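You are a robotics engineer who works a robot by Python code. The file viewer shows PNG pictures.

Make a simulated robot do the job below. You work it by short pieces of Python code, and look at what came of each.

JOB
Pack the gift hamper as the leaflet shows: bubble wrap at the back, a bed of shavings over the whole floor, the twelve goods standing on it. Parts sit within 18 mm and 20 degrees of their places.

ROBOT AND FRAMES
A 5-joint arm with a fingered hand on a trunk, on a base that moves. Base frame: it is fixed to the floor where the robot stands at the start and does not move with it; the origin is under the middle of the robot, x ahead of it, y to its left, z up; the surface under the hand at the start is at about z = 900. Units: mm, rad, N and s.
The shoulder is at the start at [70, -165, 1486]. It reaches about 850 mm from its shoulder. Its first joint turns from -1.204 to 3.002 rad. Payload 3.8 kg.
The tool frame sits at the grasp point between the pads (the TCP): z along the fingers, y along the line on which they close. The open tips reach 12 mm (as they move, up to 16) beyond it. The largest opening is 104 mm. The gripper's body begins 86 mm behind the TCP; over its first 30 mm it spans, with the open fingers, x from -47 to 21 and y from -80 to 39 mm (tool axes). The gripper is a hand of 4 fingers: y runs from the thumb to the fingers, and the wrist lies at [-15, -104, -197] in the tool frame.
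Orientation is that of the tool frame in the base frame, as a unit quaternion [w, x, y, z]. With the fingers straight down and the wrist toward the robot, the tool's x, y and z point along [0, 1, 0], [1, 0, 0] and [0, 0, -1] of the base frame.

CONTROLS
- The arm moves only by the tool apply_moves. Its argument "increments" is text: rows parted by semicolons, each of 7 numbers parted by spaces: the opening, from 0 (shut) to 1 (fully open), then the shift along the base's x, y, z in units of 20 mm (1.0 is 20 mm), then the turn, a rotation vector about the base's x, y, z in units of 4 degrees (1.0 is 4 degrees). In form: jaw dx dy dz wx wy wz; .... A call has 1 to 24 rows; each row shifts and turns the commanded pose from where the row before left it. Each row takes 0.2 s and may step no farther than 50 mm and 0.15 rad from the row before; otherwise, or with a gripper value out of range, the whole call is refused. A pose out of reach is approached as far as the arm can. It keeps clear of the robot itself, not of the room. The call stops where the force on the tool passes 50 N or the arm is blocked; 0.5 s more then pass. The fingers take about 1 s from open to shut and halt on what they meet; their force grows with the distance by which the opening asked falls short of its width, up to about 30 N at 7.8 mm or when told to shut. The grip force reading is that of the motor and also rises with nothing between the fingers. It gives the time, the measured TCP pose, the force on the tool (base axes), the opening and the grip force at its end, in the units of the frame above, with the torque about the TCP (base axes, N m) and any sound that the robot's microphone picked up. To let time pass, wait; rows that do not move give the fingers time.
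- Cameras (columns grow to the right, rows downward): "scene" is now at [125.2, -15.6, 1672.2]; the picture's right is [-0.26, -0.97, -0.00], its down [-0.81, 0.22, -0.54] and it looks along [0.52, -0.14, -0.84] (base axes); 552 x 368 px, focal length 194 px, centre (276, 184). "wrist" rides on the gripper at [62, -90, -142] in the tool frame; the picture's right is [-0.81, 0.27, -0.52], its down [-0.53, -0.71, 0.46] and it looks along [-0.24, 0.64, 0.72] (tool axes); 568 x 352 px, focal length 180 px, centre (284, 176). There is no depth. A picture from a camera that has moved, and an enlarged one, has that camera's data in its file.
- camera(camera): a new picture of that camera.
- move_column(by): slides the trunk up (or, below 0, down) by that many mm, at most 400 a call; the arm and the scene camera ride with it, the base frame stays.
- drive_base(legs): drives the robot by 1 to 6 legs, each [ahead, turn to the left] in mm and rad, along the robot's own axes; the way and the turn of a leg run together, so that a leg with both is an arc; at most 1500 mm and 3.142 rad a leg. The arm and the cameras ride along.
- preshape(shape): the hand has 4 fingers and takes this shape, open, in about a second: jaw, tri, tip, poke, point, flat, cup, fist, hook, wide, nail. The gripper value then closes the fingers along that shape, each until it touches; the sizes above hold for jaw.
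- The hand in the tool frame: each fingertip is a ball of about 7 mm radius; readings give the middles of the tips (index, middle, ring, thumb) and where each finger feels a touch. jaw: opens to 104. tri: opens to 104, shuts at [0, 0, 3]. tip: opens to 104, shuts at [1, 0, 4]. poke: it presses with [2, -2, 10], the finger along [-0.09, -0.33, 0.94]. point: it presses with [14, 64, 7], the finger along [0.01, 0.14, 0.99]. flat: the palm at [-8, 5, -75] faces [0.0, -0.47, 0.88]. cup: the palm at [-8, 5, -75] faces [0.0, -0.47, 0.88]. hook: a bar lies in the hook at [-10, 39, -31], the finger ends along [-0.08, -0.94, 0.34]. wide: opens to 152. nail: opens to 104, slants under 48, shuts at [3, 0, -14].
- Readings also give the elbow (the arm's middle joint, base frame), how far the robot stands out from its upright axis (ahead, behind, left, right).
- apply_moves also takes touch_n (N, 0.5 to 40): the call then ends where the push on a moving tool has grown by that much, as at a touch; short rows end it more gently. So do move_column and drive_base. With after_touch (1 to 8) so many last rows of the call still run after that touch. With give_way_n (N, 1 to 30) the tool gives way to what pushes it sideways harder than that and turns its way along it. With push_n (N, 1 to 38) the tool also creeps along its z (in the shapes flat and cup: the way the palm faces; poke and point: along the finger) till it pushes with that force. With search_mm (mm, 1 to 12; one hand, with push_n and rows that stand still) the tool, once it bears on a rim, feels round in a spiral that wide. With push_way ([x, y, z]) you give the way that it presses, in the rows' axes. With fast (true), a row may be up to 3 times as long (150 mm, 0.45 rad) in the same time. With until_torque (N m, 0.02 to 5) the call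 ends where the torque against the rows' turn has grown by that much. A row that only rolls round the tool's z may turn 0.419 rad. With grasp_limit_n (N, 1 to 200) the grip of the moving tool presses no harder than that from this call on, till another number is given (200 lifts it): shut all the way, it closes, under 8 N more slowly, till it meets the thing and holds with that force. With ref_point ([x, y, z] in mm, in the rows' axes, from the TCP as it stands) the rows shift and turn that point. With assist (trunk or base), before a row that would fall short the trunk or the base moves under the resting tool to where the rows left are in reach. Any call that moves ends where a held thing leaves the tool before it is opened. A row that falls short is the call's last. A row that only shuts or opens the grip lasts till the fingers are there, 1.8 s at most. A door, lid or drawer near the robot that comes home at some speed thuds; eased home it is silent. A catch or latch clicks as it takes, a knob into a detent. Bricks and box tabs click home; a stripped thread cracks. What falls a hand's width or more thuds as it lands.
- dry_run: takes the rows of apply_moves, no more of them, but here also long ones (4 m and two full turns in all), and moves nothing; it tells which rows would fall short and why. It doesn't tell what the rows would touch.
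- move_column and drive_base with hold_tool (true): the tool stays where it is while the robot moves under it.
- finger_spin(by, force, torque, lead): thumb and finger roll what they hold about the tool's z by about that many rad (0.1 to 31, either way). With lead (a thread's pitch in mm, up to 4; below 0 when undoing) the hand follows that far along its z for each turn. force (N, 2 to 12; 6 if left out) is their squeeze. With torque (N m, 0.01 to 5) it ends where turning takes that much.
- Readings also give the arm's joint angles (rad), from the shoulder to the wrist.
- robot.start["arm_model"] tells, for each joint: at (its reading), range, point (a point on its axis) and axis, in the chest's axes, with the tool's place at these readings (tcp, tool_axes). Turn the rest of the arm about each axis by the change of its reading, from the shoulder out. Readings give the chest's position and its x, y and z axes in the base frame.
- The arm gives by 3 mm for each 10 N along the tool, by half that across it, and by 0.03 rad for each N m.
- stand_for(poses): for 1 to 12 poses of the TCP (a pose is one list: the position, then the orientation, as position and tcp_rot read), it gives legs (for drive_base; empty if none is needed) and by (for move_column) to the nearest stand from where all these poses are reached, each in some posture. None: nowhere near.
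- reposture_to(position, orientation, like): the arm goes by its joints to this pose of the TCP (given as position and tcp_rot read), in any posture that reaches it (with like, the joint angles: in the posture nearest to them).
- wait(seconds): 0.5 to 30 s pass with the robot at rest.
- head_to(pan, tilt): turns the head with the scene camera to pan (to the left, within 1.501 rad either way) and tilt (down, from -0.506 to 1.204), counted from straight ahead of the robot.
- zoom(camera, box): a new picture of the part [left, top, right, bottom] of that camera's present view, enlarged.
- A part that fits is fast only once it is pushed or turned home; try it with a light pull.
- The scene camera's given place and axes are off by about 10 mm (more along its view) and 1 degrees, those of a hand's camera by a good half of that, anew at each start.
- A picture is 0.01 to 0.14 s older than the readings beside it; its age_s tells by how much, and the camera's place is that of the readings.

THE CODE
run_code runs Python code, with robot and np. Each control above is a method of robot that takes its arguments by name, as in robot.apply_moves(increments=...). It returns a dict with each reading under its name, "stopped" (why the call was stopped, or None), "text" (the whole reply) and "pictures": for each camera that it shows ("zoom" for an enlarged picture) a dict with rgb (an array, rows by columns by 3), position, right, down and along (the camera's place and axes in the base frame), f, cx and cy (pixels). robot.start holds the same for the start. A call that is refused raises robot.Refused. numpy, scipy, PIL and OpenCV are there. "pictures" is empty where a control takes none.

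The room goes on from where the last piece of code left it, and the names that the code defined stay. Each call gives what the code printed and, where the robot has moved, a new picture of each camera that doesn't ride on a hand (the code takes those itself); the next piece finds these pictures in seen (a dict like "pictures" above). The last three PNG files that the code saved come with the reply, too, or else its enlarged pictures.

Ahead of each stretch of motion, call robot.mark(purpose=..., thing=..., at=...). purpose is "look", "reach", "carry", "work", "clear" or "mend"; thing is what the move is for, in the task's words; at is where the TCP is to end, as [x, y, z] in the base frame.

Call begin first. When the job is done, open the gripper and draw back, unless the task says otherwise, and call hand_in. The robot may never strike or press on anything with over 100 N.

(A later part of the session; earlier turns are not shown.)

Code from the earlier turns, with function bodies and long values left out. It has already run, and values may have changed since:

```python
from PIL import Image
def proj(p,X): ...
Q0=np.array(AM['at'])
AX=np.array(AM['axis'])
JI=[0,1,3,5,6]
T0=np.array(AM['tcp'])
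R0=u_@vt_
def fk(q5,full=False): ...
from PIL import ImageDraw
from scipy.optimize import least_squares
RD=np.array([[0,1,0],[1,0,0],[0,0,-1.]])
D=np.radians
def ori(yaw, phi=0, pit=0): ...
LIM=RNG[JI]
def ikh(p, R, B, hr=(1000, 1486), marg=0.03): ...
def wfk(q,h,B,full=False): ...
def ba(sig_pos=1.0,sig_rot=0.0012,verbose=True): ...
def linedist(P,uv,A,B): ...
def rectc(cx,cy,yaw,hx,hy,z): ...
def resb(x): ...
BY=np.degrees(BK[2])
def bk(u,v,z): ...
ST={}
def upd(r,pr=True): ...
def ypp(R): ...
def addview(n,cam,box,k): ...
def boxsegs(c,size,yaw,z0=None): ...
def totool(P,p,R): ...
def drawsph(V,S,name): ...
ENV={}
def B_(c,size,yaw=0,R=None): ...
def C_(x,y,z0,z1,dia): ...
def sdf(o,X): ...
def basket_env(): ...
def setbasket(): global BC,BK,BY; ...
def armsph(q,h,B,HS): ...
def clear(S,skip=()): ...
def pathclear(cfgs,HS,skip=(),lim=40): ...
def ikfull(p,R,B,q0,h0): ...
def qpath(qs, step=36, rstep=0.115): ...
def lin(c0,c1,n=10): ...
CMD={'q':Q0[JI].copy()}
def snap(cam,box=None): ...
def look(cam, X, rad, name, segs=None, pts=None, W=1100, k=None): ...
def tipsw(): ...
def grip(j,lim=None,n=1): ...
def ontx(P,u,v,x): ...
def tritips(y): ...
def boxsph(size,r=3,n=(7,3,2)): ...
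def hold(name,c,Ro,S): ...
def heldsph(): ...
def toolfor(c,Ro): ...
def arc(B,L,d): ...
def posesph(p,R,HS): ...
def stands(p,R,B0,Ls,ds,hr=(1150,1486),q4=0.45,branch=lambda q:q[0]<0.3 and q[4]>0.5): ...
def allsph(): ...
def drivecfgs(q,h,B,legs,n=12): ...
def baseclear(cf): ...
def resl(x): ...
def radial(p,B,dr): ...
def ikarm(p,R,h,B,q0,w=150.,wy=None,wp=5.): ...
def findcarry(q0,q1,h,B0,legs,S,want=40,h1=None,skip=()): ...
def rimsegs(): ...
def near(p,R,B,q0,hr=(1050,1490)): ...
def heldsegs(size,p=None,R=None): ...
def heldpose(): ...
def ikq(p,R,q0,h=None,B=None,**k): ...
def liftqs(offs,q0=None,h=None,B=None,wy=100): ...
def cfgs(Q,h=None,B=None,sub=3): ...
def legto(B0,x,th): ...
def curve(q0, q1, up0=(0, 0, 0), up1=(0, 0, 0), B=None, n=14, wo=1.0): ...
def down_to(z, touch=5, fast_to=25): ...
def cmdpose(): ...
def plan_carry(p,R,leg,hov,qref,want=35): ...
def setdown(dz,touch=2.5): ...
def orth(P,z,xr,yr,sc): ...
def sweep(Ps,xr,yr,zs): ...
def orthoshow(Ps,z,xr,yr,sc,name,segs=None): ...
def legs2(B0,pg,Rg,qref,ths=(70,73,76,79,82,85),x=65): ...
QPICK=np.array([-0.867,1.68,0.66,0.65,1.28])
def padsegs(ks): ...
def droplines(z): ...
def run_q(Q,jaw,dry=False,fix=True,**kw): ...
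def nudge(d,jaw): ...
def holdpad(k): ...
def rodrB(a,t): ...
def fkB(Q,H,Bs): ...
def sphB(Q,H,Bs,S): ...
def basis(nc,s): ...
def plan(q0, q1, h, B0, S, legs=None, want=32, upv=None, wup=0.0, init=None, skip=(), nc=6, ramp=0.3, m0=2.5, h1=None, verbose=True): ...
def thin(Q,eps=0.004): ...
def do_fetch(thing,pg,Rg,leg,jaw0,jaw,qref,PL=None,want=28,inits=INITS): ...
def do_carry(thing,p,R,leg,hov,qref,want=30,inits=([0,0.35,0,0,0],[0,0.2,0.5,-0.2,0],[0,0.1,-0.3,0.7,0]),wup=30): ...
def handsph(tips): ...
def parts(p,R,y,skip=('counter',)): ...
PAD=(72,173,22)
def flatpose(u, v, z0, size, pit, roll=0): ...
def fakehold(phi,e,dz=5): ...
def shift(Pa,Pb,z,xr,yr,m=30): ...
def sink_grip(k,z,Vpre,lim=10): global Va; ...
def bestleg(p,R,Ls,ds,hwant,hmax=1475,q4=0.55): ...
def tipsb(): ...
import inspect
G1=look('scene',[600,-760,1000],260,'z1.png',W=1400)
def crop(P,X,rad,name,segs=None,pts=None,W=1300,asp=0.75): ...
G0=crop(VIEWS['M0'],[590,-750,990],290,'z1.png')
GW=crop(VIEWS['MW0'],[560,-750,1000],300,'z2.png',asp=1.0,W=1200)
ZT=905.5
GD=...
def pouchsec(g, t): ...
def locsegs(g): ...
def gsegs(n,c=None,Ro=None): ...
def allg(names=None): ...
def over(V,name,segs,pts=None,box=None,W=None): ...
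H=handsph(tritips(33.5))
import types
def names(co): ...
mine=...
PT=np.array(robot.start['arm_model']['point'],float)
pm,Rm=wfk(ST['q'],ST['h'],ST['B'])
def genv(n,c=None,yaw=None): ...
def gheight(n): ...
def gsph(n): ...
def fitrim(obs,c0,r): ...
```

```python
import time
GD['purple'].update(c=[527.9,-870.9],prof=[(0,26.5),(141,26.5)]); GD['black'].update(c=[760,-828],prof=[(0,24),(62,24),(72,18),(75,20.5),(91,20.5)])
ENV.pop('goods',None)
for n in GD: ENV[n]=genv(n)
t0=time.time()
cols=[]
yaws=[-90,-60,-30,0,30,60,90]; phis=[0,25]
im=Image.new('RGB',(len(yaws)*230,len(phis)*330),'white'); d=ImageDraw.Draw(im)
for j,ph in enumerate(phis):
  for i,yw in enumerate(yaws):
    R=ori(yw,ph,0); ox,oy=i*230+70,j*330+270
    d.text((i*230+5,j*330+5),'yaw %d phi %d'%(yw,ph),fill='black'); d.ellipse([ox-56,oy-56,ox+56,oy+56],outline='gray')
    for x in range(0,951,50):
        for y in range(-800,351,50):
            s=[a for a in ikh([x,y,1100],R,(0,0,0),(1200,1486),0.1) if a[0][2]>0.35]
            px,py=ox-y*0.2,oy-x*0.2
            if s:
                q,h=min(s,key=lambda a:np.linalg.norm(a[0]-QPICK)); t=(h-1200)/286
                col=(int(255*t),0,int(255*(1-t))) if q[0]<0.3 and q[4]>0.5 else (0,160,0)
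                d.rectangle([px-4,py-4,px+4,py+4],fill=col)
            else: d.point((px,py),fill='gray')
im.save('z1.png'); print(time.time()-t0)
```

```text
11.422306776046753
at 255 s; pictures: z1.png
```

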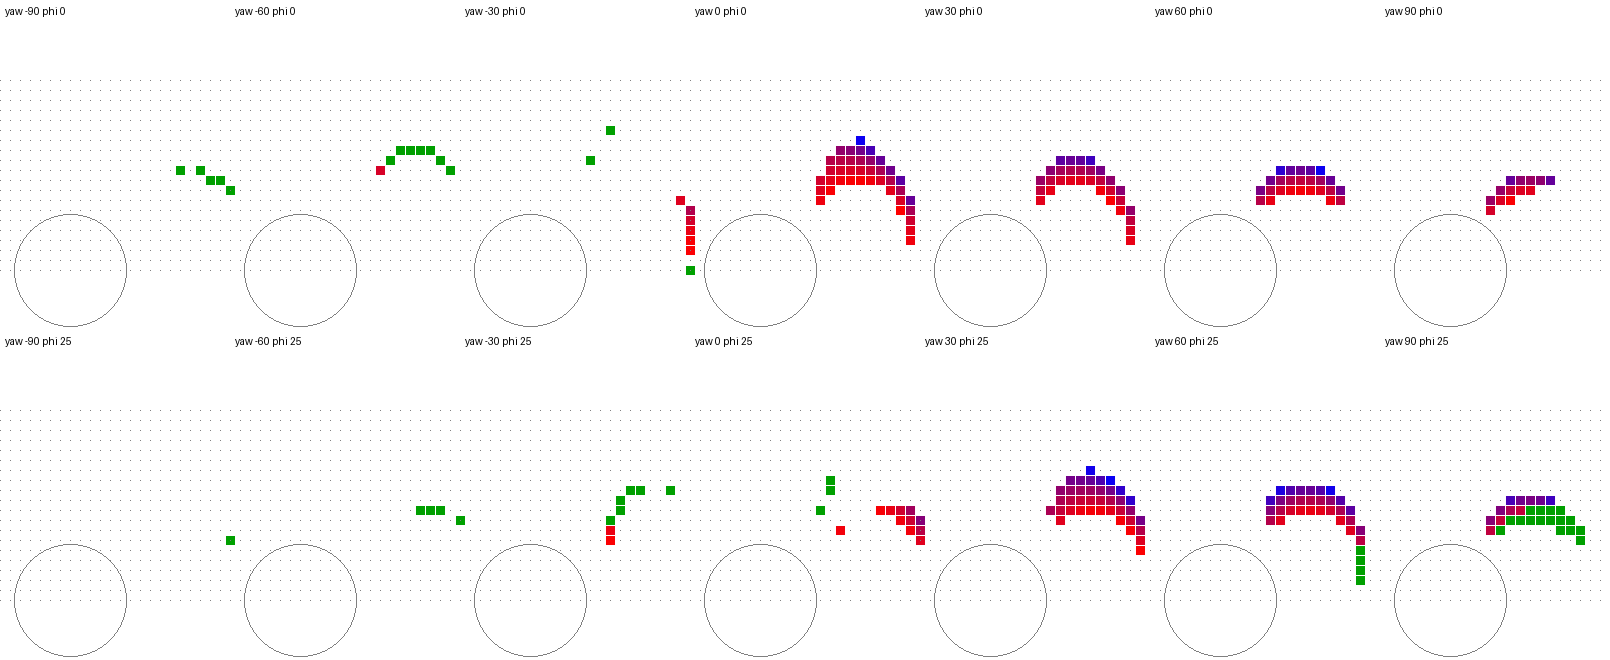

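```python
ZB,ZM=971.,932.
PLACE={'bottle':(81,-143.5,ZB),'yellow':(81,-56,ZB),'red':(81,34,ZB),'blue':(81,121,ZB),
'brown':(-4,-138,ZM),'pink':(-4,-50.5,ZM),'purple':(-4,45,ZM),'teal':(-4,132,ZM),
'yjar':(-82,-138,ZM),'white':(-82,-48.7,ZM),'orange':(-82,48,ZM),'black':(-82,137.5,ZM)}
DEPTH={'bottle':24,'yellow':10,'red':22,'blue':24,'brown':20,'pink':10,'purple':20,'teal':22,'yjar':9,'white':19,'orange':19,'black':9}  # tips' middle under the top
def gwidth(n,rel):
    g=GD[n]
    if g['k']=='pouch': return 3.
    if g['k']=='box': return g['s'][0] if abs(np.cos(D(rel)))>0.5 else g['s'][1]
    zs,rs=np.array(g['prof']).T; r=np.interp(gheight(n)-DEPTH[n],zs,rs); return r+np.sqrt((r+7)**2-72)-7
_HC={}
def hs(gap):
    k=round(gap)
    if k not in _HC: _HC[k]=handsph(tritips(k/2+7))
    return _HC[k]
def yppB(R):
    M=R@RD.T   # Rz(y)Rx(-phi)Ry(-pit)
    return np.arctan2(-M[:,0,1],M[:,1,1]),-np.arcsin(M[:,2,1]),-np.arctan2(-M[:,2,0],M[:,2,2])
print(np.degrees(yppB(ori(20,-15,8)[None])).ravel())
FIX=['basket','leaflet','sill']
def setup(seq):
    # seq: (name, pick yaw or None, place yaw or None)
    P=[]; left=[s[0] for s in seq]+[n for n in GD if n not in [s[0] for s in seq] and 'done' not in GD[n]]; put={n:ENV[n] for n in GD if 'done' in GD[n]}
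    for n,y0,y1 in seq:
        g=GD[n]; left.remove(n); z=gheight(n)-DEPTH[n]
        w=gwidth(n,0 if y0 is None else y0-g['yaw'])
        c0=np.r_[g['c'],ZT+z]; u,v,zz=PLACE[n]; c1=bk(u,v,zz+z)
        for kind,c,y,op in (('pick',c0,y0,16),('put',c1,y1,10)):
            obs=[o for m in left for o in ENV[m]]+[o for L in put.values() for o in L]+[o for m in FIX for o in ENV[m]]
            nm=[m for m in left for o in ENV[m]]+[m for m,L in put.items() for o in L]+[m for m in FIX for o in ENV[m]]
            keep=[i for i,o in enumerate(obs) if sdf(o,c[None]+[0,0,60])[0]<260]
            own=genv(n) if kind=='pick' else genv(n,bk(u,v,zz),BY)
            P.append(dict(n=n,kind=kind,c=c,y=y,S=hs(w+op),obs=[obs[i] for i in keep],nm=[nm[i] for i in keep],own=own,w=w))
        put[n]=genv(n,bk(u,v,zz),BY)
    return P
OWN=np.r_[7:10,17:30,37:43,45:67]
def decode(P,x):
    X=x.reshape(-1,6); Q=X[:,:5]; n=len(Q)
    p,R,pts=fkB(Q,np.zeros(n),np.zeros((n,3))); yw,ph,pi=yppB(R)
    Y=np.array([X[i,5] if a['y'] is None else D(a['y']) for i,a in enumerate(P)]); th=(Y-yw+np.pi)%(2*np.pi)-np.pi
    Rb=rodrB(np.array([0,0,1.]),th); Rw=Rb@R; pw=np.array([a['c'] for a in P])-3.7*Rw[:,:,2]
    o=pw-np.einsum('nij,nj->ni',Rb,p)
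    return Q,np.c_[o[:,:2],th],o[:,2],pw,Rw,ph,pi,Y,[o+np.einsum('nij,nj->ni',Rb,t) for t in pts]
def posecl(a,pw,Rw,el,wr):
    S=a['S']; s=np.linspace(0,1,6)[:,None]
    X=np.vstack([pw+S[:,:3]@Rw.T,el*(1-s)+wr*s]); rad=np.r_[S[:,3],np.linspace(62,46,6)]
    d=np.array([sdf(o,X)-rad for o in a['obs']]); do=np.min([sdf(o,X[OWN])-rad[OWN] for o in a['own']],0)
    return d,do
WANT=np.r_[np.full(45,9.),np.full(15,14.),np.full(7,22.),np.full(6,35.)]
QC=np.array([-0.6,1.5,0.85,0.5,1.3])
def solveseq(seq,B0,x0=None,nfev=40,wlat=0.5,firstfree=True,XMAX=25):
    P=setup(seq); n=len(P); cache={}
    def res(x):
        Q,B,h,pw,Rw,ph,pi,Y,pts=decode(P,x); r=[]; Bp=np.vstack([B0,B[:-1]]); Qp=np.vstack([Q[0],Q[:-1]])
        dd=B-Bp; m=(B[:,2]+Bp[:,2])/2; L=dd[:,0]*np.cos(m)+dd[:,1]*np.sin(m); lat=-dd[:,0]*np.sin(m)+dd[:,1]*np.cos(m)
        for i,a in enumerate(P):
            key=(i,x[6*i:6*i+6].tobytes())
            if key not in cache:
                d,do=posecl(a,pw[i],Rw[i],pts[2][i],pts[3][i])
                cache[key]=[np.linalg.norm(np.maximum(0,WANT-d.min(0)))/2.5,np.linalg.norm(np.maximum(0,4-do))/2]
            j=i-1 if a['kind']=='put' else i
            hm=1486-(125 if a['kind']=='pick' else 70)
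            f0=0.05 if (i==0 and firstfree) else 1
            r.append(np.r_[cache[key],np.degrees([ph[i]-ph[j],pi[i]-pi[j]])*3,np.degrees(pi[i])/5,np.degrees(ph[i])/22,(Q[i]-QC)*[0.9,0.9,1,0.7,0.5],
              max(0,0.55-Q[i,2])*30,np.linalg.norm(np.maximum(0,np.maximum(LIM[:,0]+.15-Q[i],Q[i]-LIM[:,1]+.15)))*40,max(0,h[i]-hm)/8,max(0,1230-h[i])/15,max(0,B[i,0]-XMAX)/3,max(0,-0.7-B[i,2])*10,
              lat[i]*wlat*f0*f0,L[i]/130*f0,dd[i,2]/0.8*f0,(Q[i]-Qp[i])*0.9,(0 if a['y'] is None else x[6*i+5])*0.1])
        return np.concatenate(r)
    if x0 is None: x0=np.concatenate([np.r_[QPICK,0.6 if a['y'] is None else 0] for a in P])
    m=len(res(x0))//n; sp=np.zeros((m*n,6*n),int)
    for i in range(n): sp[m*i:m*i+m,max(0,6*i-6):6*i+6]=1
    s=least_squares(res,x0,jac_sparsity=sp,max_nfev=nfev,diff_step=None,x_scale=0.3)
    return P,s.x,s.cost,(s.fun.reshape(n,m)**2).sum(1)/2
def report(P,x,B0,cs=None):
    Q,B,h,pw,Rw,ph,pi,Y,pts=decode(P,x); Bp=np.vstack([B0,B[:-1]])
    dd=B-Bp; m=(B[:,2]+Bp[:,2])/2; L=dd[:,0]*np.cos(m)+dd[:,1]*np.sin(m); lat=-dd[:,0]*np.sin(m)+dd[:,1]*np.cos(m)
    for i,a in enumerate(P):
        d,do=posecl(a,pw[i],Rw[i],pts[2][i],pts[3][i]); k=np.unravel_index((d-WANT).argmin(),d.shape)
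        print('%-6s %-4s ypp %4.0f %4.0f %4.0f B %5.0f %5.0f %4.0f h %4.0f L %4.0f lat %4.0f'%(a['n'],a['kind'],*np.degrees([Y[i],ph[i],pi[i]]),*B[i,:2],np.degrees(B[i,2]),h[i],L[i],lat[i]),'q',Q[i].round(2),a['nm'][k[0]],k[1],'%.0f own %.0f'%(d[k],do.min()),'' if cs is None else '%.1f'%cs[i])
SEQ=[('bottle',None,None),('yellow',109.6,BY),('red',-4,BY),('blue',76.5,BY),('brown',None,None),('teal',-8,BY+90),('purple',None,None),('pink',-4.3,BY),('black',None,None),('orange',-10,BY+90),('white',-12,BY+90),('yjar',None,None)]
t0=time.time(); P_,x_,c_,cs_=solveseq(SEQ,ST['B'],wlat=0.01); print(c_,time.time()-t0); report(P_,x_,ST['B'],cs_)
```

```text
[ 20. -15.   8.]
63.32341599148245 5.708454132080078
bottle pick ypp   77   -2    0 B  -174  -401   21 h 1361 L -443 lat -628 q [-0.87  2.05  1.19  1.    1.28] blue 30 37 own 14 0.3
bottle put  ypp   80   -2    0 B   -83  -419   49 h 1351 L   65 lat  -67 q [-0.83  2.02  0.85  1.11  1.63] basket 44 138 own 14 0.9
yellow pick ypp  110  -20    0 B   -62  -471   31 h 1249 L  -17 lat  -53 q [-1.01  2.26  0.76  1.8   1.22] blue 33 60 own 15 1.7
yellow put  ypp    5  -20    0 B  -185  -345   52 h 1417 L   -9 lat  176 q [-1.01  1.98  0.9   0.38  2.85] bottle 23 29 own 15 4.5
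red    pick ypp   -4  -12    7 B   -66  -346   39 h 1295 L   82 lat  -86 q [-0.94  1.8   0.55  0.65  2.51] pink 43 28 own 2 2.5
red    put  ypp    5  -12    7 B  -232  -171   63 h 1418 L   31 lat  240 q [-1.02  1.67  0.55  0.48  2.62] yellow 24 7 own 2 5.4
blue   pick ypp   76   -6    9 B   -68  -357   26 h 1263 L  -15 lat -248 q [-0.87  1.79  0.55  1.68  1.19] purple 32 29 own 2 7.5
blue   put  ypp    5   -6    9 B  -235   -31   64 h 1420 L  113 lat  349 q [-1.02  1.58  0.55  0.4   2.48] red 27 19 own 2 11.2
brown  pick ypp    1    1    2 B   -32  -233   33 h 1296 L  -16 lat -286 q [-1.    1.67  0.55  0.68  2.11] teal 26 18 own 9 4.7
brown  put  ypp   62    1    2 B   -78  -245   39 h 1416 L  -43 lat   17 q [-0.9   1.68  1.2   0.6   1.36] bottle 55 18 own 9 0.7
teal   pick ypp   -8    4    4 B    -8  -271   38 h 1362 L   39 lat  -64 q [-1.01  1.47  0.55  0.49  2.09] black 0 27 own 7 1.2
teal   put  ypp   95    4    4 B  -124  -346   63 h 1357 L -132 lat   42 q [-0.82  1.85  1.27  0.62  1.39] red 60 22 own 7 1.7
purple pick ypp   16    1    2 B  -161  -408   34 h 1361 L  -71 lat  -14 q [-0.94  1.62  0.7   0.66  1.86] orange 43 14 own 9 0.8
purple put  ypp   56    1    2 B  -195  -429   70 h 1413 L  -37 lat   14 q [-0.95  1.78  1.11  0.29  1.95] teal 1 7 own 9 1.5
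pink   pick ypp   -4  -22    0 B  -139  -455   52 h 1345 L    4 lat  -61 q [-0.94  1.68  0.73  0.49  2.68] basket 43 111 own 13 1.4
pink   put  ypp    5  -22    0 B  -210  -441   59 h 1417 L  -29 lat   66 q [-0.99  1.87  1.25 -0.01  2.85] yellow 16 12 own 13 1.6
black  pick ypp   13   -2    2 B   -44  -502   45 h 1266 L   54 lat -168 q [-1.01  1.73  0.57  0.68  2.2 ] white 33 38 own 21 2.5
black  put  ypp   89   -2    2 B  -172  -444   72 h 1353 L  -18 lat  139 q [-0.85  1.84  1.28  0.5   1.63] teal 27 12 own 21 1.8
orange pick ypp  -10   -6    0 B  -217  -374   34 h 1362 L   30 lat   78 q [-1.    1.56  0.79  0.42  2.26] yjar 65 210 own 7 1.2
orange put  ypp   95   -6    0 B  -154  -438   64 h 1351 L   -7 lat  -89 q [-0.89  1.87  1.27  0.72  1.52] black 13 9 own 7 1.3
white  pick ypp  -12   -4    9 B   -38  -485   47 h 1302 L   26 lat -123 q [-1.    1.53  0.55  0.38  2.4 ] sill 16 172 own 11 3.5
white  put  ypp   95   -4    9 B  -156  -494   61 h 1333 L  -76 lat   91 q [-0.78  1.75  1.27  0.76  1.38] orange 13 5 own 11 4.8
yjar   pick ypp   79   -3    0 B  -227  -494   45 h 1361 L  -43 lat   56 q [-0.95  1.75  1.16  0.8   1.3 ] basket 15 26 own 20 0.5
yjar   put  ypp   74   -3    0 B  -219  -482   62 h 1379 L   15 lat    1 q [-0.92  1.68  1.02  0.73  1.54] brown 26 9 own 20 0.2
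at 255 s; pictures: none, as the robot has not moved
```

```python
DEPTH.update(red=19,blue=20)
def run(seq,B0,pr=True,x0=None,**kw):
    x=x0
    for wl in (0.01,0.04,0.15,0.5):
        P,x,c,cs=solveseq(seq,B0,x,wlat=wl,**kw)
    print([s[0] for s in seq],round(c,1))
    if pr: report(P,x,B0,cs)
    return P,x,c
MID=[('brown',None,None),('teal',-8,BY+90),('purple',None,None),('pink',-4.3,BY)]
FR=[('black',None,None),('orange',-10,BY+90),('white',-12,BY+90),('yjar',None,None)]
t0=time.time()
A1=run([('bottle',None,None),('yellow',109.6,BY),('red',-4,BY),('blue',76.5,BY)]+MID[:2],ST['B'])
A2=run([('bottle',None,None),('red',86,BY+90),('yellow',109.6,BY),('blue',76.5,BY)]+MID[:2],ST['B'])
A3=run([('bottle',None,None),('yellow',-70.4,BY),('red',-4,BY),('blue',76.5,BY)]+MID[:2],ST['B'])
A4=run([('bottle',None,None),('yellow',109.6,BY),('blue',-13.5,BY+90),('red',-4,BY)]+MID[:2],ST['B'])
print(time.time()-t0)
```

```text
['bottle', 'yellow', 'red', 'blue', 'brown', 'teal'] 102.0
bottle pick ypp   87   -5    0 B   -81  -447   12 h 1361 L -313 lat -725 q [-0.83  2.23  1.58  0.85  1.21] blue 31 32 own 14 1.0
bottle put  ypp   91   -5    0 B    -8  -411   39 h 1323 L   81 lat   -0 q [-0.74  2.19  1.13  1.13  1.54] basket 44 138 own 14 0.9
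yellow pick ypp  110  -29    3 B    25  -394   17 h 1238 L   38 lat   -0 q [-1.02  2.42  0.91  1.87  1.2 ] blue 33 59 own 9 2.6
yellow put  ypp    5  -29    3 B    25  -393   36 h 1421 L   -0 lat    0 q [-0.75  2.14  1.97 -0.42  2.87] bottle 22 21 own 9 6.6
red    pick ypp   -4  -38  -11 B    25  -393   33 h 1258 L    0 lat    0 q [-0.77  1.8   0.61  1.14  2.68] pink 43 42 own 4 6.2
red    put  ypp    5  -38  -11 B    25  -393   47 h 1433 L    1 lat    0 q [-0.75  1.96  1.81 -0.12  2.91] yellow 21 2 own 4 18.6
blue   pick ypp   76  -17   20 B  -264  -913   75 h 1307 L -595 lat   -0 q [-0.57  1.5   0.52  1.24  1.74] purple 33 25 own 2 22.5
blue   put  ypp    5  -17   20 B  -248  -420  101 h 1450 L  493 lat    1 q [-1.03  1.33  0.48  0.02  2.88] red 27 8 own 2 31.0
brown  pick ypp   37   41    5 B  -263  -534   63 h 1273 L -114 lat   -1 q [-1.01  1.6   0.54  0.22  1.52] teal 44 7 own 16 4.3
brown  put  ypp   89   41    5 B  -202  -451   44 h 1230 L  102 lat   -0 q [-0.56  1.92  1.43  0.27  0.92] basket 43 25 own 16 3.4
teal   pick ypp   -8    5    5 B   -42  -303   41 h 1362 L  219 lat   -0 q [-1.01  1.46  0.55  0.44  2.13] black 0 28 own 7 3.3
teal   put  ypp   95    5    5 B   -75  -347   65 h 1416 L  -55 lat    0 q [-0.84  1.71  1.44  0.42  1.27] red 60 21 own 7 1.7
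['bottle', 'red', 'yellow', 'blue', 'brown', 'teal'] 78.3
bottle pick ypp  100   -3    0 B   -74  -502   16 h 1361 L -342 lat -771 q [-0.82  2.28  1.67  0.84  1.09] blue 44 27 own 14 1.1
bottle put  ypp   98   -3    0 B    -3  -460   45 h 1389 L   83 lat   -0 q [-0.81  2.1   1.19  1.01  1.41] basket 44 138 own 14 0.9
red    pick ypp   86    9   -0 B    25  -436   35 h 1274 L   37 lat   -0 q [-0.87  1.94  0.64  1.36  1.14] pink 0 41 own 10 0.7
red    put  ypp   95    9   -0 B   -25  -484   52 h 1232 L  -70 lat    0 q [-0.6   2.42  1.28  0.78  1.78] bottle 60 120 own 10 1.4
yellow pick ypp  110  -37    2 B    25  -446   22 h 1241 L   63 lat    0 q [-1.01  2.4   0.98  1.87  1.35] blue 43 60 own 3 3.6
yellow put  ypp    5  -37    2 B   -16  -474   47 h 1423 L  -50 lat    0 q [-0.7   1.93  1.82 -0.33  2.87] bottle 55 17 own 3 6.8
blue   pick ypp   76  -18   20 B  -264  -928   75 h 1302 L -517 lat    0 q [-0.57  1.52  0.53  1.22  1.76] purple 33 25 own 2 19.7
blue   put  ypp    5  -18   20 B  -248  -420  101 h 1449 L  509 lat    1 q [-1.03  1.33  0.48  0.03  2.88] red 27 8 own 2 30.8
brown  pick ypp   36   33    6 B  -256  -640   75 h 1329 L -221 lat   -1 q [-1.01  1.46  0.53  0.2   1.64] teal 44 8 own 16 4.7
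brown  put  ypp   82   33    6 B  -211  -525   62 h 1383 L  124 lat    0 q [-0.66  1.54  1.23  0.19  0.89] basket 43 25 own 16 3.0
teal   pick ypp   -8    5    6 B   -65  -328   44 h 1363 L  244 lat   -0 q [-1.01  1.45  0.55  0.4   2.16] black 0 28 own 8 3.9
teal   put  ypp   95    5    6 B   -93  -370   68 h 1409 L  -50 lat    0 q [-0.82  1.68  1.34  0.49  1.29] red 60 21 own 8 1.8
['bottle', 'yellow', 'red', 'blue', 'brown', 'teal'] 124.7
bottle pick ypp   61   -6    1 B   -55  -457    8 h 1361 L -258 lat -754 q [-0.73  2.2   1.86  0.43  1.55] yellow 26 31 own 15 1.2
bottle put  ypp   44   -6    1 B    10  -433   34 h 1416 L   70 lat   -0 q [-0.78  2.25  1.67  0.14  2.18] basket 10 139 own 15 1.3
yellow pick ypp  -70  -49   -9 B    26  -425   16 h 1385 L   17 lat   -0 q [-0.6   1.36  2.36 -1.24  2.86] blue 27 24 own 3 13.0
yellow put  ypp    5  -48  -10 B   -64  -489   55 h 1416 L -110 lat    0 q [-0.62  1.7   1.41  0.24  2.83] bottle 55 7 own 3 15.7
red    pick ypp   -4  -38  -11 B    25  -395   38 h 1302 L  129 lat    0 q [-0.78  1.67  0.55  1.14  2.62] pink 43 42 own 4 5.6
red    put  ypp    5  -38  -11 B    26  -394   47 h 1433 L    1 lat    1 q [-0.75  1.96  1.81 -0.12  2.91] yellow 21 2 own 4 18.9
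blue   pick ypp   76  -17   21 B  -266  -889   72 h 1290 L -574 lat   -0 q [-0.55  1.53  0.53  1.27  1.75] purple 33 25 own 2 22.2
blue   put  ypp    5  -18   21 B  -246  -431  103 h 1451 L  459 lat    1 q [-1.03  1.31  0.47 -0.    2.88] red 27 8 own 2 32.1
brown  pick ypp    4  -12    8 B  -228  -773   83 h 1361 L -343 lat   -1 q [-1.01  1.38  0.53  0.29  2.64] teal 25 9 own 8 5.9
brown  put  ypp   52  -12    8 B  -197  -575   79 h 1416 L  201 lat    0 q [-0.73  1.36  0.68  0.69  1.85] yellow 15 9 own 8 3.2
teal   pick ypp   -8    5    6 B   -72  -338   45 h 1364 L  268 lat    0 q [-1.02  1.45  0.54  0.39  2.17] black 0 28 own 8 3.8
teal   put  ypp   95    5    6 B   -95  -374   70 h 1416 L  -43 lat    0 q [-0.82  1.65  1.31  0.5   1.28] red 60 21 own 8 1.8
['bottle', 'yellow', 'blue', 'red', 'brown', 'teal'] 31.5
bottle pick ypp   77   -4    0 B   -75  -373    8 h 1361 L -265 lat -665 q [-0.84  2.18  1.47  0.9   1.24] blue 30 37 own 14 0.8
bottle put  ypp   89   -4    0 B    -3  -344   35 h 1335 L   77 lat   -0 q [-0.77  2.16  1.09  1.17  1.48] basket 44 138 own 14 0.8
yellow pick ypp  110  -19    3 B    26  -331   12 h 1239 L   32 lat   -0 q [-1.04  2.39  0.79  1.88  1.02] blue 33 58 own 15 3.6
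yellow put  ypp    5  -19    3 B    25  -330   28 h 1426 L   -1 lat    1 q [-0.83  2.37  1.93 -0.39  2.89] bottle 23 29 own 14 8.4
blue   pick ypp  -14   -5    1 B  -100  -363    2 h 1361 L -130 lat    0 q [-1.    2.39  1.51 -0.07  2.66] purple 26 45 own 4 1.8
blue   put  ypp   95   -5    1 B   -63  -339   63 h 1357 L   44 lat    0 q [-0.83  1.97  0.96  1.05  1.61] yellow 43 59 own 4 2.4
red    pick ypp   -4  -19    5 B    25  -248   29 h 1285 L  127 lat    0 q [-0.82  1.76  0.55  0.85  2.4 ] pink 43 30 own 4 2.4
red    put  ypp    5  -19    5 B    25  -247   29 h 1423 L    0 lat    0 q [-0.84  2.34  2.   -0.51  2.87] yellow 24 6 own 4 6.6
brown  pick ypp   -2   -1    1 B    25  -248   21 h 1349 L   -0 lat   -0 q [-1.    1.8   0.99  0.34  2.15] teal 26 14 own 8 1.3
brown  put  ypp   69   -1    1 B    -6  -263   32 h 1416 L  -34 lat   -0 q [-0.92  1.82  1.48  0.5   1.31] bottle 55 14 own 8 0.7
teal   pick ypp   -8    4    3 B    25  -244   32 h 1361 L   36 lat   -0 q [-1.01  1.53  0.62  0.47  2.06] black 0 27 own 6 1.0
teal   put  ypp   95    4    3 B   -31  -298   57 h 1416 L  -78 lat    0 q [-0.86  1.81  1.65  0.3   1.25] red 60 22 own 6 1.7
54.156158208847046
at 255 s; pictures: none, as the robot has not moved
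```

```python
t0=time.time()
B1=run([('bottle',None,None),('blue',-13.5,BY+90),('red',-4,BY),('yellow',109.6,BY)]+MID[:2],ST['B'])
B2=run([('blue',-13.5,BY+90),('red',-4,BY),('yellow',109.6,BY),('bottle',None,None)]+MID+FR,ST['B'])
print(time.time()-t0)
```

```text
['bottle', 'blue', 'red', 'yellow', 'brown', 'teal'] 33.9
bottle pick ypp   62   -6    0 B  -102  -371   10 h 1361 L -301 lat -655 q [-0.81  2.12  1.46  0.78  1.45] yellow 26 31 own 15 0.8
bottle put  ypp   54   -6    0 B   -37  -345   34 h 1381 L   71 lat   -0 q [-0.78  2.13  1.27  0.64  1.93] basket 44 139 own 15 0.8
blue   pick ypp  -14  -27    0 B    -4  -335    1 h 1361 L   34 lat   -0 q [-0.75  1.87  1.57  0.2   2.36] purple 26 29 own 3 1.8
blue   put  ypp   95  -27    0 B    25  -318   59 h 1321 L   34 lat   -0 q [-0.77  2.03  1.09  1.28  1.86] basket 10 105 own 3 2.6
red    pick ypp   -4  -34    1 B    16  -327   32 h 1275 L  -13 lat   -0 q [-0.72  1.73  0.6   0.96  2.55] pink 43 32 own 6 2.0
red    put  ypp    5  -34    1 B    -7  -345   43 h 1418 L  -29 lat   -0 q [-0.73  2.    1.86 -0.33  2.86] blue 0 27 own 6 3.8
yellow pick ypp  110  -19    3 B    27  -328   12 h 1237 L   37 lat   -0 q [-1.04  2.4   0.78  1.88  1.01] brown 44 106 own 15 7.3
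yellow put  ypp    5  -19    3 B    25  -327   27 h 1427 L   -1 lat    1 q [-0.83  2.38  1.93 -0.38  2.89] bottle 23 29 own 15 8.5
brown  pick ypp    8   -1    1 B   -77  -372   20 h 1242 L -112 lat    0 q [-1.    2.16  0.94  0.49  2.34] teal 26 20 own 8 1.6
brown  put  ypp   64   -1    1 B  -140  -422   57 h 1416 L  -80 lat    0 q [-0.91  1.65  1.11  0.55  1.57] bottle 55 14 own 8 1.0
teal   pick ypp   -8    4    5 B   -44  -309   42 h 1365 L  148 lat    0 q [-1.02  1.45  0.55  0.44  2.14] black 0 27 own 7 2.0
teal   put  ypp   95    4    5 B   -73  -349   65 h 1416 L  -49 lat    0 q [-0.84  1.71  1.44  0.42  1.28] red 60 21 own 7 1.7
['blue', 'red', 'yellow', 'bottle', 'brown', 'teal', 'purple', 'pink', 'black', 'orange', 'white', 'yjar'] 56.5
blue   pick ypp  -14  -26    1 B     8  -346   -1 h 1361 L -129 lat -666 q [-0.74  1.88  1.65  0.14  2.36] purple 26 29 own 3 1.7
blue   put  ypp   95  -26    1 B    25  -336   60 h 1309 L   20 lat   -0 q [-0.74  2.04  1.09  1.27  1.89] basket 10 105 own 3 2.7
red    pick ypp   -4  -36    0 B    14  -348   32 h 1288 L  -16 lat   -0 q [-0.7   1.71  0.69  0.9   2.56] pink 43 33 own 6 2.1
red    put  ypp    5  -36    0 B    -5  -363   44 h 1418 L  -23 lat   -0 q [-0.72  1.96  1.87 -0.34  2.86] blue 0 27 own 6 3.7
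yellow pick ypp  110  -21    3 B    26  -346   13 h 1238 L   35 lat   -0 q [-1.03  2.4   0.82  1.88  1.06] bottle 0 90 own 13 6.8
yellow put  ypp    5  -22    3 B    25  -345   30 h 1425 L   -0 lat    1 q [-0.81  2.31  1.95 -0.41  2.88] red 0 49 own 13 7.8
bottle pick ypp   42   -3    0 B  -112  -391    7 h 1361 L -145 lat    0 q [-0.75  2.16  1.7   0.34  1.73] yjar 0 85 own 14 2.1
bottle put  ypp   47   -3    0 B  -125  -398   49 h 1413 L  -15 lat    0 q [-0.91  1.97  0.94  0.65  2.02] yellow 0 9 own 14 1.0
brown  pick ypp   13   -1    1 B  -108  -380   41 h 1301 L   25 lat    0 q [-1.    1.7   0.61  0.68  2.13] teal 25 21 own 8 0.3
brown  put  ypp   69   -1    1 B  -116  -389   53 h 1417 L  -13 lat    0 q [-0.91  1.67  1.15  0.61  1.46] bottle 55 14 own 8 0.5
teal   pick ypp   -8    4    5 B   -45  -310   43 h 1365 L  106 lat    0 q [-1.02  1.45  0.55  0.44  2.14] black 0 27 own 7 1.7
teal   put  ypp   95    4    5 B  -123  -455   81 h 1412 L -165 lat   -0 q [-0.84  1.61  1.08  0.6   1.38] red 60 21 own 7 2.2
purple pick ypp   34    1    3 B  -164  -516   31 h 1361 L  -73 lat   -0 q [-0.87  1.74  1.01  0.59  1.68] orange 43 17 own 9 1.1
purple put  ypp   56    1    3 B  -127  -478   61 h 1377 L   53 lat   -0 q [-0.91  2.08  1.49  0.01  2.13] teal 1 7 own 9 1.7
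pink   pick ypp   -4  -22   -0 B  -100  -446   40 h 1339 L   42 lat   -0 q [-0.93  1.88  1.05  0.31  2.71] basket 0 111 own 14 1.3
pink   put  ypp    5  -22   -0 B   -69  -418   45 h 1416 L   41 lat   -0 q [-0.94  2.08  1.86 -0.47  2.85] yellow 16 12 own 14 2.3
black  pick ypp    8    5    4 B    25  -351   27 h 1229 L  116 lat   -0 q [-1.01  1.92  0.66  0.61  2.13] white 32 43 own 22 2.3
black  put  ypp  105    5    4 B   -56  -423   57 h 1259 L -109 lat   -0 q [-0.65  2.19  1.83  0.32  1.53] teal 26 24 own 22 2.4
orange pick ypp  -10   -6    1 B   -56  -423    5 h 1362 L    0 lat   -0 q [-0.94  1.94  1.67 -0.18  2.21] yjar 65 210 own 7 1.7
orange put  ypp   95   -6    1 B   -19  -405   47 h 1283 L   41 lat   -0 q [-0.7   2.21  1.92  0.34  1.65] black 13 9 own 7 1.6
white  pick ypp  -12   -1    9 B    25  -372   28 h 1230 L   55 lat   -0 q [-1.    1.8   0.61  0.48  2.36] sill 16 172 own 11 3.3
white  put  ypp   95   -1   10 B   -86  -455   46 h 1278 L -138 lat    0 q [-0.68  1.99  1.69  0.53  1.42] orange 13 5 own 11 5.2
yjar   pick ypp   84   -5    0 B  -140  -501   35 h 1361 L  -71 lat    0 q [-0.95  1.91  1.51  0.63  1.26] basket 15 24 own 20 0.6
yjar   put  ypp   81   -5    0 B  -143  -504   57 h 1398 L   -4 lat    0 q [-0.92  1.76  1.33  0.57  1.48] white 13 9 own 20 0.4
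50.642393350601196
at 255 s; pictures: none, as the robot has not moved
```

```python
SEQ=[('bottle',None,None),('blue',-13.5,BY+90),('red',-4,BY),('yellow',109.6,BY)]+MID+FR
P_,x_,c_=run(SEQ,ST['B'],x0=None)
SOL={(a['n'],a['kind']):x_[6*i:6*i+6].copy() for i,a in enumerate(P_)}
Q_,Bs_,h_,pw_,Rw_,ph_,pi_,Y_,_=decode(P_,x_)
B0=ST['B']; Bt=Bs_[0]
th=np.arctan2(B0[1]-Bt[1],B0[0]-Bt[0]); L=np.hypot(B0[1]-Bt[1],B0[0]-Bt[0])
legs=[[0.,float(th-B0[2])],[-float(L),0.],[0.,float(Bt[2]-th)]]; print(legs)
S=handsph(ST['fingertips'])
print('up',pathclear(lin((CMD['q'],ST['h'],B0),(CMD['q'],1485,B0)),S,lim=10))
print('drive as is',pathclear(drivecfgs(CMD['q'],1485,B0,legs,25),S,lim=60))
print('drive in pick posture',pathclear(drivecfgs(Q_[0],1485,B0,legs,25),S,lim=120))
PL=plan(CMD['q'],Q_[0],1485,B0,S,None,want=35,init=([0,0.1,0,0,0],))
```

```text
['bottle', 'blue', 'red', 'yellow', 'brown', 'teal', 'purple', 'pink', 'black', 'orange', 'white', 'yjar'] 58.3
bottle pick ypp   62   -5    0 B  -103  -372   10 h 1361 L -301 lat -655 q [-0.81  2.12  1.47  0.76  1.46] yellow 26 31 own 15 0.8
bottle put  ypp   52   -5    0 B   -39  -346   34 h 1390 L   69 lat   -0 q [-0.79  2.13  1.28  0.6   1.95] basket 44 139 own 15 0.8
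blue   pick ypp  -14  -27    0 B    -7  -336    1 h 1361 L   33 lat   -0 q [-0.75  1.86  1.57  0.2   2.37] purple 26 29 own 3 1.8
blue   put  ypp   95  -27    0 B    25  -318   58 h 1311 L   37 lat   -0 q [-0.75  2.04  1.09  1.29  1.87] basket 10 105 own 3 2.6
red    pick ypp   -4  -34    1 B    19  -324   31 h 1273 L   -9 lat   -0 q [-0.72  1.73  0.61  0.97  2.55] pink 43 32 own 6 2.0
red    put  ypp    5  -34    1 B    -9  -345   43 h 1418 L  -35 lat   -0 q [-0.73  2.    1.85 -0.32  2.86] blue 0 27 own 6 3.7
yellow pick ypp  110  -19    3 B    27  -327   12 h 1238 L   40 lat   -0 q [-1.04  2.4   0.78  1.88  1.01] brown 44 106 own 15 7.5
yellow put  ypp    5  -19    3 B    25  -326   27 h 1427 L   -1 lat    1 q [-0.83  2.38  1.93 -0.38  2.89] bottle 23 29 own 15 8.5
brown  pick ypp    9    1    1 B   -70  -368   20 h 1258 L -104 lat    0 q [-1.    2.15  0.99  0.44  2.3 ] teal 26 21 own 8 1.5
brown  put  ypp   64    1    1 B  -139  -419   54 h 1402 L  -87 lat    0 q [-0.9   1.73  1.18  0.49  1.59] bottle 55 16 own 8 0.9
teal   pick ypp   -8    4    5 B   -56  -324   44 h 1366 L  126 lat    0 q [-1.02  1.45  0.54  0.42  2.15] black 0 28 own 7 2.1
teal   put  ypp   95    4    5 B  -129  -458   79 h 1388 L -153 lat   -0 q [-0.83  1.67  1.08  0.62  1.42] red 60 21 own 7 2.1
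purple pick ypp   33    1    3 B  -170  -518   32 h 1361 L  -73 lat   -0 q [-0.87  1.73  1.    0.57  1.7 ] orange 43 16 own 9 1.0
purple put  ypp   56    1    3 B  -130  -477   60 h 1367 L   57 lat   -0 q [-0.91  2.1   1.48  0.03  2.14] teal 1 8 own 9 1.7
pink   pick ypp   -4  -22   -0 B  -102  -444   40 h 1335 L   44 lat   -0 q [-0.93  1.88  1.03  0.32  2.71] basket 0 111 own 14 1.3
pink   put  ypp    5  -22   -0 B   -71  -416   44 h 1416 L   41 lat   -0 q [-0.94  2.08  1.85 -0.46  2.85] yellow 16 12 own 14 2.3
black  pick ypp    8    6    4 B    25  -348   27 h 1229 L  118 lat   -0 q [-1.01  1.91  0.66  0.61  2.12] white 32 43 own 22 2.4
black  put  ypp  106    6    4 B   -60  -424   57 h 1254 L -114 lat   -0 q [-0.64  2.19  1.81  0.34  1.52] teal 26 24 own 22 2.4
orange pick ypp  -10   -6    1 B   -58  -422    5 h 1362 L    3 lat   -0 q [-0.94  1.94  1.67 -0.17  2.22] yjar 65 210 own 7 1.7
orange put  ypp   95   -6    1 B   -17  -403   47 h 1289 L   44 lat   -0 q [-0.71  2.2   1.92  0.33  1.64] black 13 9 own 7 1.6
white  pick ypp  -12   -1   10 B    25  -371   28 h 1230 L   53 lat   -0 q [-1.    1.79  0.6   0.48  2.36] sill 16 172 own 11 3.3
white  put  ypp   95   -1   10 B   -88  -456   46 h 1278 L -142 lat    0 q [-0.68  1.98  1.68  0.54  1.41] orange 13 5 own 11 5.2
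yjar   pick ypp   84   -6    0 B  -143  -503   35 h 1361 L  -72 lat    0 q [-0.95  1.91  1.5   0.64  1.26] basket 15 24 own 20 0.6
yjar   put  ypp   81   -6    0 B  -145  -506   57 h 1399 L   -4 lat    0 q [-0.92  1.75  1.32  0.58  1.48] white 13 9 own 20 0.4
[[0.0, 1.1081195269074506], [-721.2153367222587, 0.0], [0.0, -1.170944235491727]]
up {'p1': (2.8, 'sph0', '0/10'), 'f1': (1.0, 'sph43', '0/10')}
drive as is {'leaflet': (-9.9, 'sph10', '14/77'), 'red': (31.0, 'sph44', '62/77')}
drive in pick posture {'bottle': (92.0, 'sph44', '75/77'), 'yellow': (116.1, 'sph10', '77/77')}
   plan cost 4459 viol 0.0 qc None of 34 {} tilt None zmax 1211.0
at 255 s; pictures: none, as the robot has not moved
```

```python
def jawfor(gap): return float(np.clip((gap-2)/102,0,1))
pg,Rg,qg=pw_[0].copy(),Rw_[0].copy(),Q_[0].copy()
Qa=qpath(thin(PL['Q1'].tolist() and np.vstack([PL['Q1'],PL['Q2'][-12:]])))
print(len(Qa),pathclear(cfgs(Qa,1485),S,lim=60))
robot.mark(purpose='clear',thing='shavings',at=(ST['p']+[0,0,1485-ST['h']]).round().tolist())
r=upd(robot.move_column(by=float(1485-ST['h']))); assert not r['stopped']
Vb=look('scene',bk(0,0,930),240,'z3.png',[s for k in ('m1','m2','f1','f2','p1','p2') for s in boxsegs(ENV[k][0][1],PAD,BY)])
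print(run_q(Qa,jawfor(48),dry=True))
```

```text
23 {}
t 258.1 stop None p [ 576.5 -387.6 1144.5] ypp [-3.  25.1 17.6] F [0.2, 0.1, -0.7] gap 78.5 0.1 B [ 63.4 330.   13.2] h 1485.5 q [-0.53  1.39  0.78  0.3   1.17] fkerr [-0.8  0.4 -0.3]
would fall short: row 17, 20 (row 17: the arm can't take that pose from this posture; short by 22.0 mm and 0.07 rad; another posture of the arm reaches the last pose; with assist the robot looks for a place from which the rows are in reach)
fingertips at the last pose, as now bent (base frame): [[625.0, 90.0, 1209.0], [642.0, 83.0, 1208.0], [639.0, 25.0, 1265.0], [594.0, 0.0, 1209.0]]
at 258 s; pictures: scene, z3.png
```

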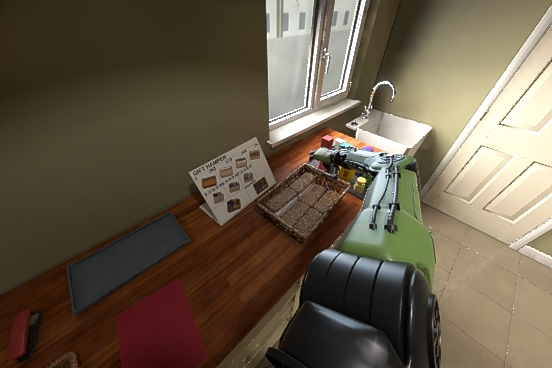

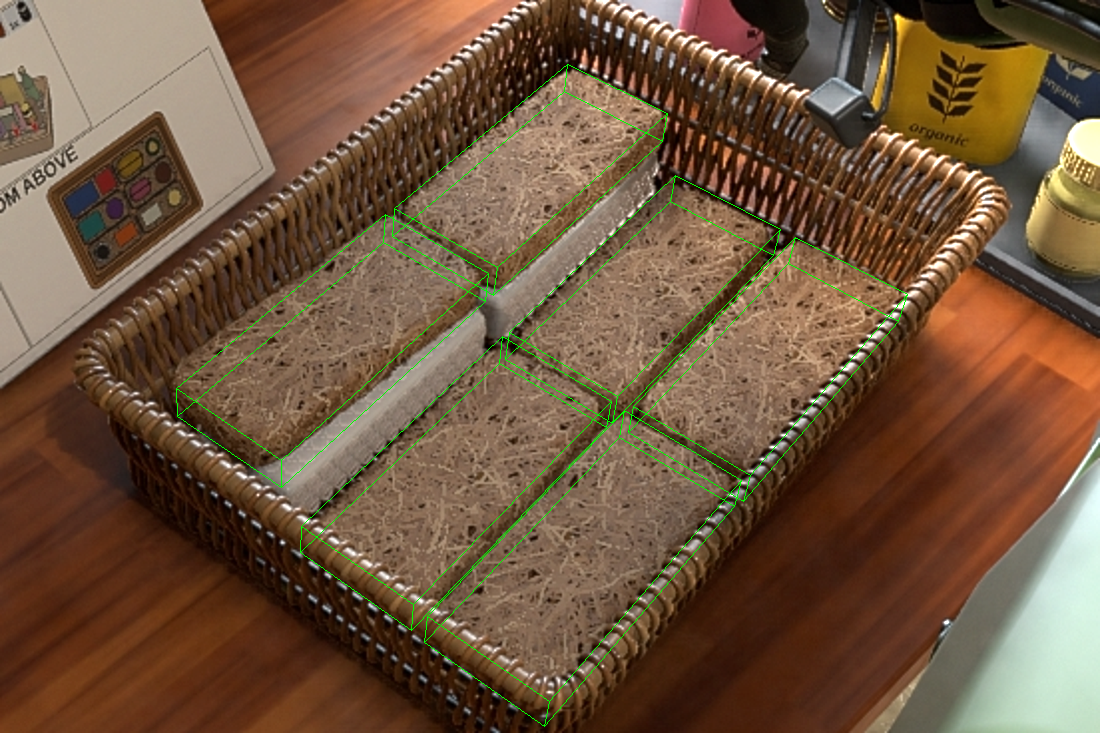

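```python
def jac(q):
    p,R,pts,axs=fk(q,True); return np.array([np.r_[np.cross(a,p-t)/300,a] for t,a in zip(pts,axs)]).T
def sing(q):
    J=jac(q); J6=np.c_[J,[0,0,1,0,0,0]]
    return np.linalg.svd(J)[1][-1],np.linalg.det(J6),np.linalg.svd(J6)[1][-1]
for k,q in enumerate(Qa): print(k,q.round(2),np.round(sing(q),3),fk(q)[0].round(),fk(q,True)[2][2].round())
for a,q in zip(P_,Q_): print(a['n'],a['kind'],np.round(sing(q),3))
```

```text
0 [-0.53  1.39  0.78  0.3   1.17] [0.33 0.5  0.21] [ 337. -817. -341.] [  64. -503.  -68.]
1 [-0.56  1.41  0.81  0.33  1.19] [0.35 0.54 0.22] [ 349. -802. -339.] [  67. -504.  -61.]
2 [-0.59  1.45  0.87  0.38  1.21] [0.39 0.62 0.24] [ 369. -774. -336.] [  72. -506.  -50.]
3 [-0.63  1.49  0.92  0.43  1.24] [0.42 0.69 0.26] [ 388. -744. -333.] [  78. -508.  -39.]
4 [-0.66  1.54  0.97  0.48  1.26] [0.45 0.75 0.26] [ 404. -713. -330.] [  86. -508.  -27.]
5 [-0.69  1.59  1.02  0.53  1.28] [0.47 0.8  0.27] [ 418. -681. -327.] [  96. -509.  -15.]
6 [-0.72  1.64  1.08  0.57  1.31] [0.48 0.84 0.27] [ 431. -649. -323.] [ 107. -508.   -2.]
7 [-0.74  1.69  1.13  0.61  1.33] [0.48 0.86 0.28] [ 442. -616. -318.] [ 119. -506.   10.]
8 [-0.76  1.75  1.18  0.64  1.35] [0.49 0.87 0.28] [ 452. -583. -312.] [ 132. -503.   23.]
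9 [-0.77  1.81  1.23  0.67  1.37] [0.49 0.86 0.28] [ 460. -550. -306.] [ 147. -499.   37.]
10 [-0.79  1.87  1.29  0.7   1.39] [0.49 0.84 0.28] [ 466. -516. -299.] [ 163. -493.   51.]
11 [-0.8   1.94  1.34  0.72  1.41] [0.5  0.8  0.28] [ 471. -482. -292.] [ 179. -485.   65.]
12 [-0.8   2.02  1.4   0.74  1.43] [0.5  0.75 0.27] [ 473. -448. -284.] [ 196. -475.   81.]
13 [-0.81  2.1   1.45  0.76  1.45] [0.49 0.69 0.27] [ 472. -414. -276.] [ 213. -463.   97.]
14 [-0.8   2.07  1.43  0.75  1.44] [0.49 0.71 0.27] [ 475. -428. -278.] [ 206. -468.   91.]
15 [-0.79  1.99  1.37  0.73  1.42] [0.49 0.76 0.27] [ 476. -463. -284.] [ 190. -479.   76.]
16 [-0.79  1.92  1.32  0.71  1.4 ] [0.49 0.81 0.28] [ 473. -497. -292.] [ 173. -488.   61.]
17 [-0.78  1.85  1.26  0.68  1.38] [0.49 0.85 0.28] [ 465. -530. -301.] [ 157. -496.   46.]
18 [-0.79  1.87  1.28  0.7   1.39] [0.49 0.84 0.28] [ 466. -518. -300.] [ 162. -493.   50.]
19 [-0.8   1.94  1.34  0.72  1.41] [0.5  0.81 0.28] [ 471. -484. -292.] [ 178. -486.   65.]
20 [-0.8   2.01  1.39  0.74  1.43] [0.5  0.75 0.27] [ 473. -450. -284.] [ 195. -476.   80.]
21 [-0.81  2.09  1.45  0.76  1.45] [0.49 0.69 0.27] [ 472. -416. -277.] [ 212. -464.   96.]
22 [-0.81  2.12  1.47  0.76  1.46] [0.49 0.67 0.26] [ 471. -404. -274.] [ 218. -459.  101.]
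bottle pick [0.49 0.67 0.26]
bottle put [0.45 0.63 0.23]
blue pick [0.43 0.8  0.34]
blue put [0.56 0.41 0.15]
red pick [0.54 0.39 0.11]
red put [0.33 0.58 0.33]
yellow pick [0.36 0.1  0.06]
yellow put [0.39 0.49 0.32]
brown pick [0.34 0.61 0.22]
brown put [0.47 1.   0.31]
teal pick [0.34 0.52 0.2 ]
teal put [0.49 0.95 0.29]
purple pick [0.48 0.86 0.26]
purple put [0.37 0.74 0.34]
pink pick [0.37 0.74 0.26]
pink put [0.31 0.58 0.28]
black pick [0.38 0.46 0.14]
black put [0.44 0.49 0.26]
orange pick [0.34 0.77 0.34]
orange put [0.45 0.53 0.29]
white pick [0.36 0.43 0.15]
white put [0.47 0.65 0.29]
yjar pick [0.48 1.03 0.36]
yjar put [0.48 1.1  0.34]
at 258 s; pictures: none, as the robot has not moved
```

```python
Qa=qpath(thin(PL['Q1'])); print(len(Qa)); print(run_q(Qa,jawfor(48),dry=True))
```

```text
15
every row is in reach
fingertips at the last pose, as now bent (base frame): [[626.0, 91.0, 1209.0], [642.0, 83.0, 1207.0], [639.0, 25.0, 1264.0], [595.0, 0.0, 1209.0]]
at 258 s; pictures: scene
```

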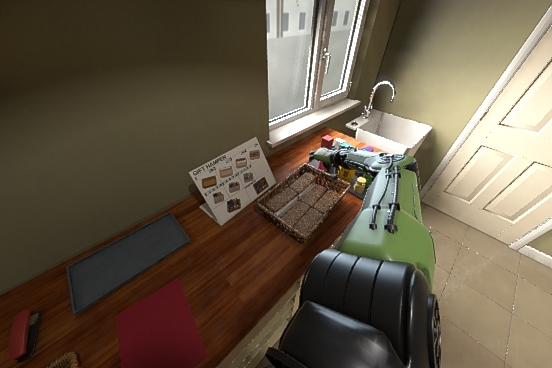

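```python
robot.mark(purpose='reach',thing='bottle',at=pg.round().tolist())
r=run_q(Qa,jawfor(48)); assert not r['stopped']
r=upd(robot.head_to(pan=-0.6,tilt=0.75),False)
B0=ST['B']; th=np.arctan2(B0[1]-Bt[1],B0[0]-Bt[0]); L=np.hypot(B0[1]-Bt[1],B0[0]-Bt[0])
legs=[[0.,float(th-B0[2])],[-float(L),0.],[0.,float(Bt[2]-th)]]
r=upd(robot.drive_base(legs=legs)); assert not r['stopped']
print(ST['p']-pg)
G2=look('scene',[590,-750,990],250,'z1.png',allg(),W=1300)
G2w=look('wrist',[470,-700,1050],200,'z2.png',allg(),W=1200)
```

```text
t 261.4 stop None p [ 614.5   42.4 1212.5] ypp [65.6 -5.4  0.2] F [-0.3, 0.1, -1.2] gap 47.0 0.1 B [ 63.9 329.5  13.2] h 1486.7 q [-0.81  2.12  1.46  0.77  1.46] fkerr [-1.1  0.3 -0.6]
   > joints allow a turn about the tool's z of: [0.0, 0.0]
t 272.4 stop None p [ 434.2 -684.4 1211.5] ypp [62.1 -5.4  0.2] F [-0.1, 0.2, 0.4] gap 47.0 0.0 B [ -98.9 -364.8    9.7] h 1485.8 q [-0.81  2.12  1.47  0.77  1.46] fkerr [ 0.1  0.2 -0.5]
[  5.2    7.18 124.32]
at 272 s; pictures: scene, z1.png, z2.png
```

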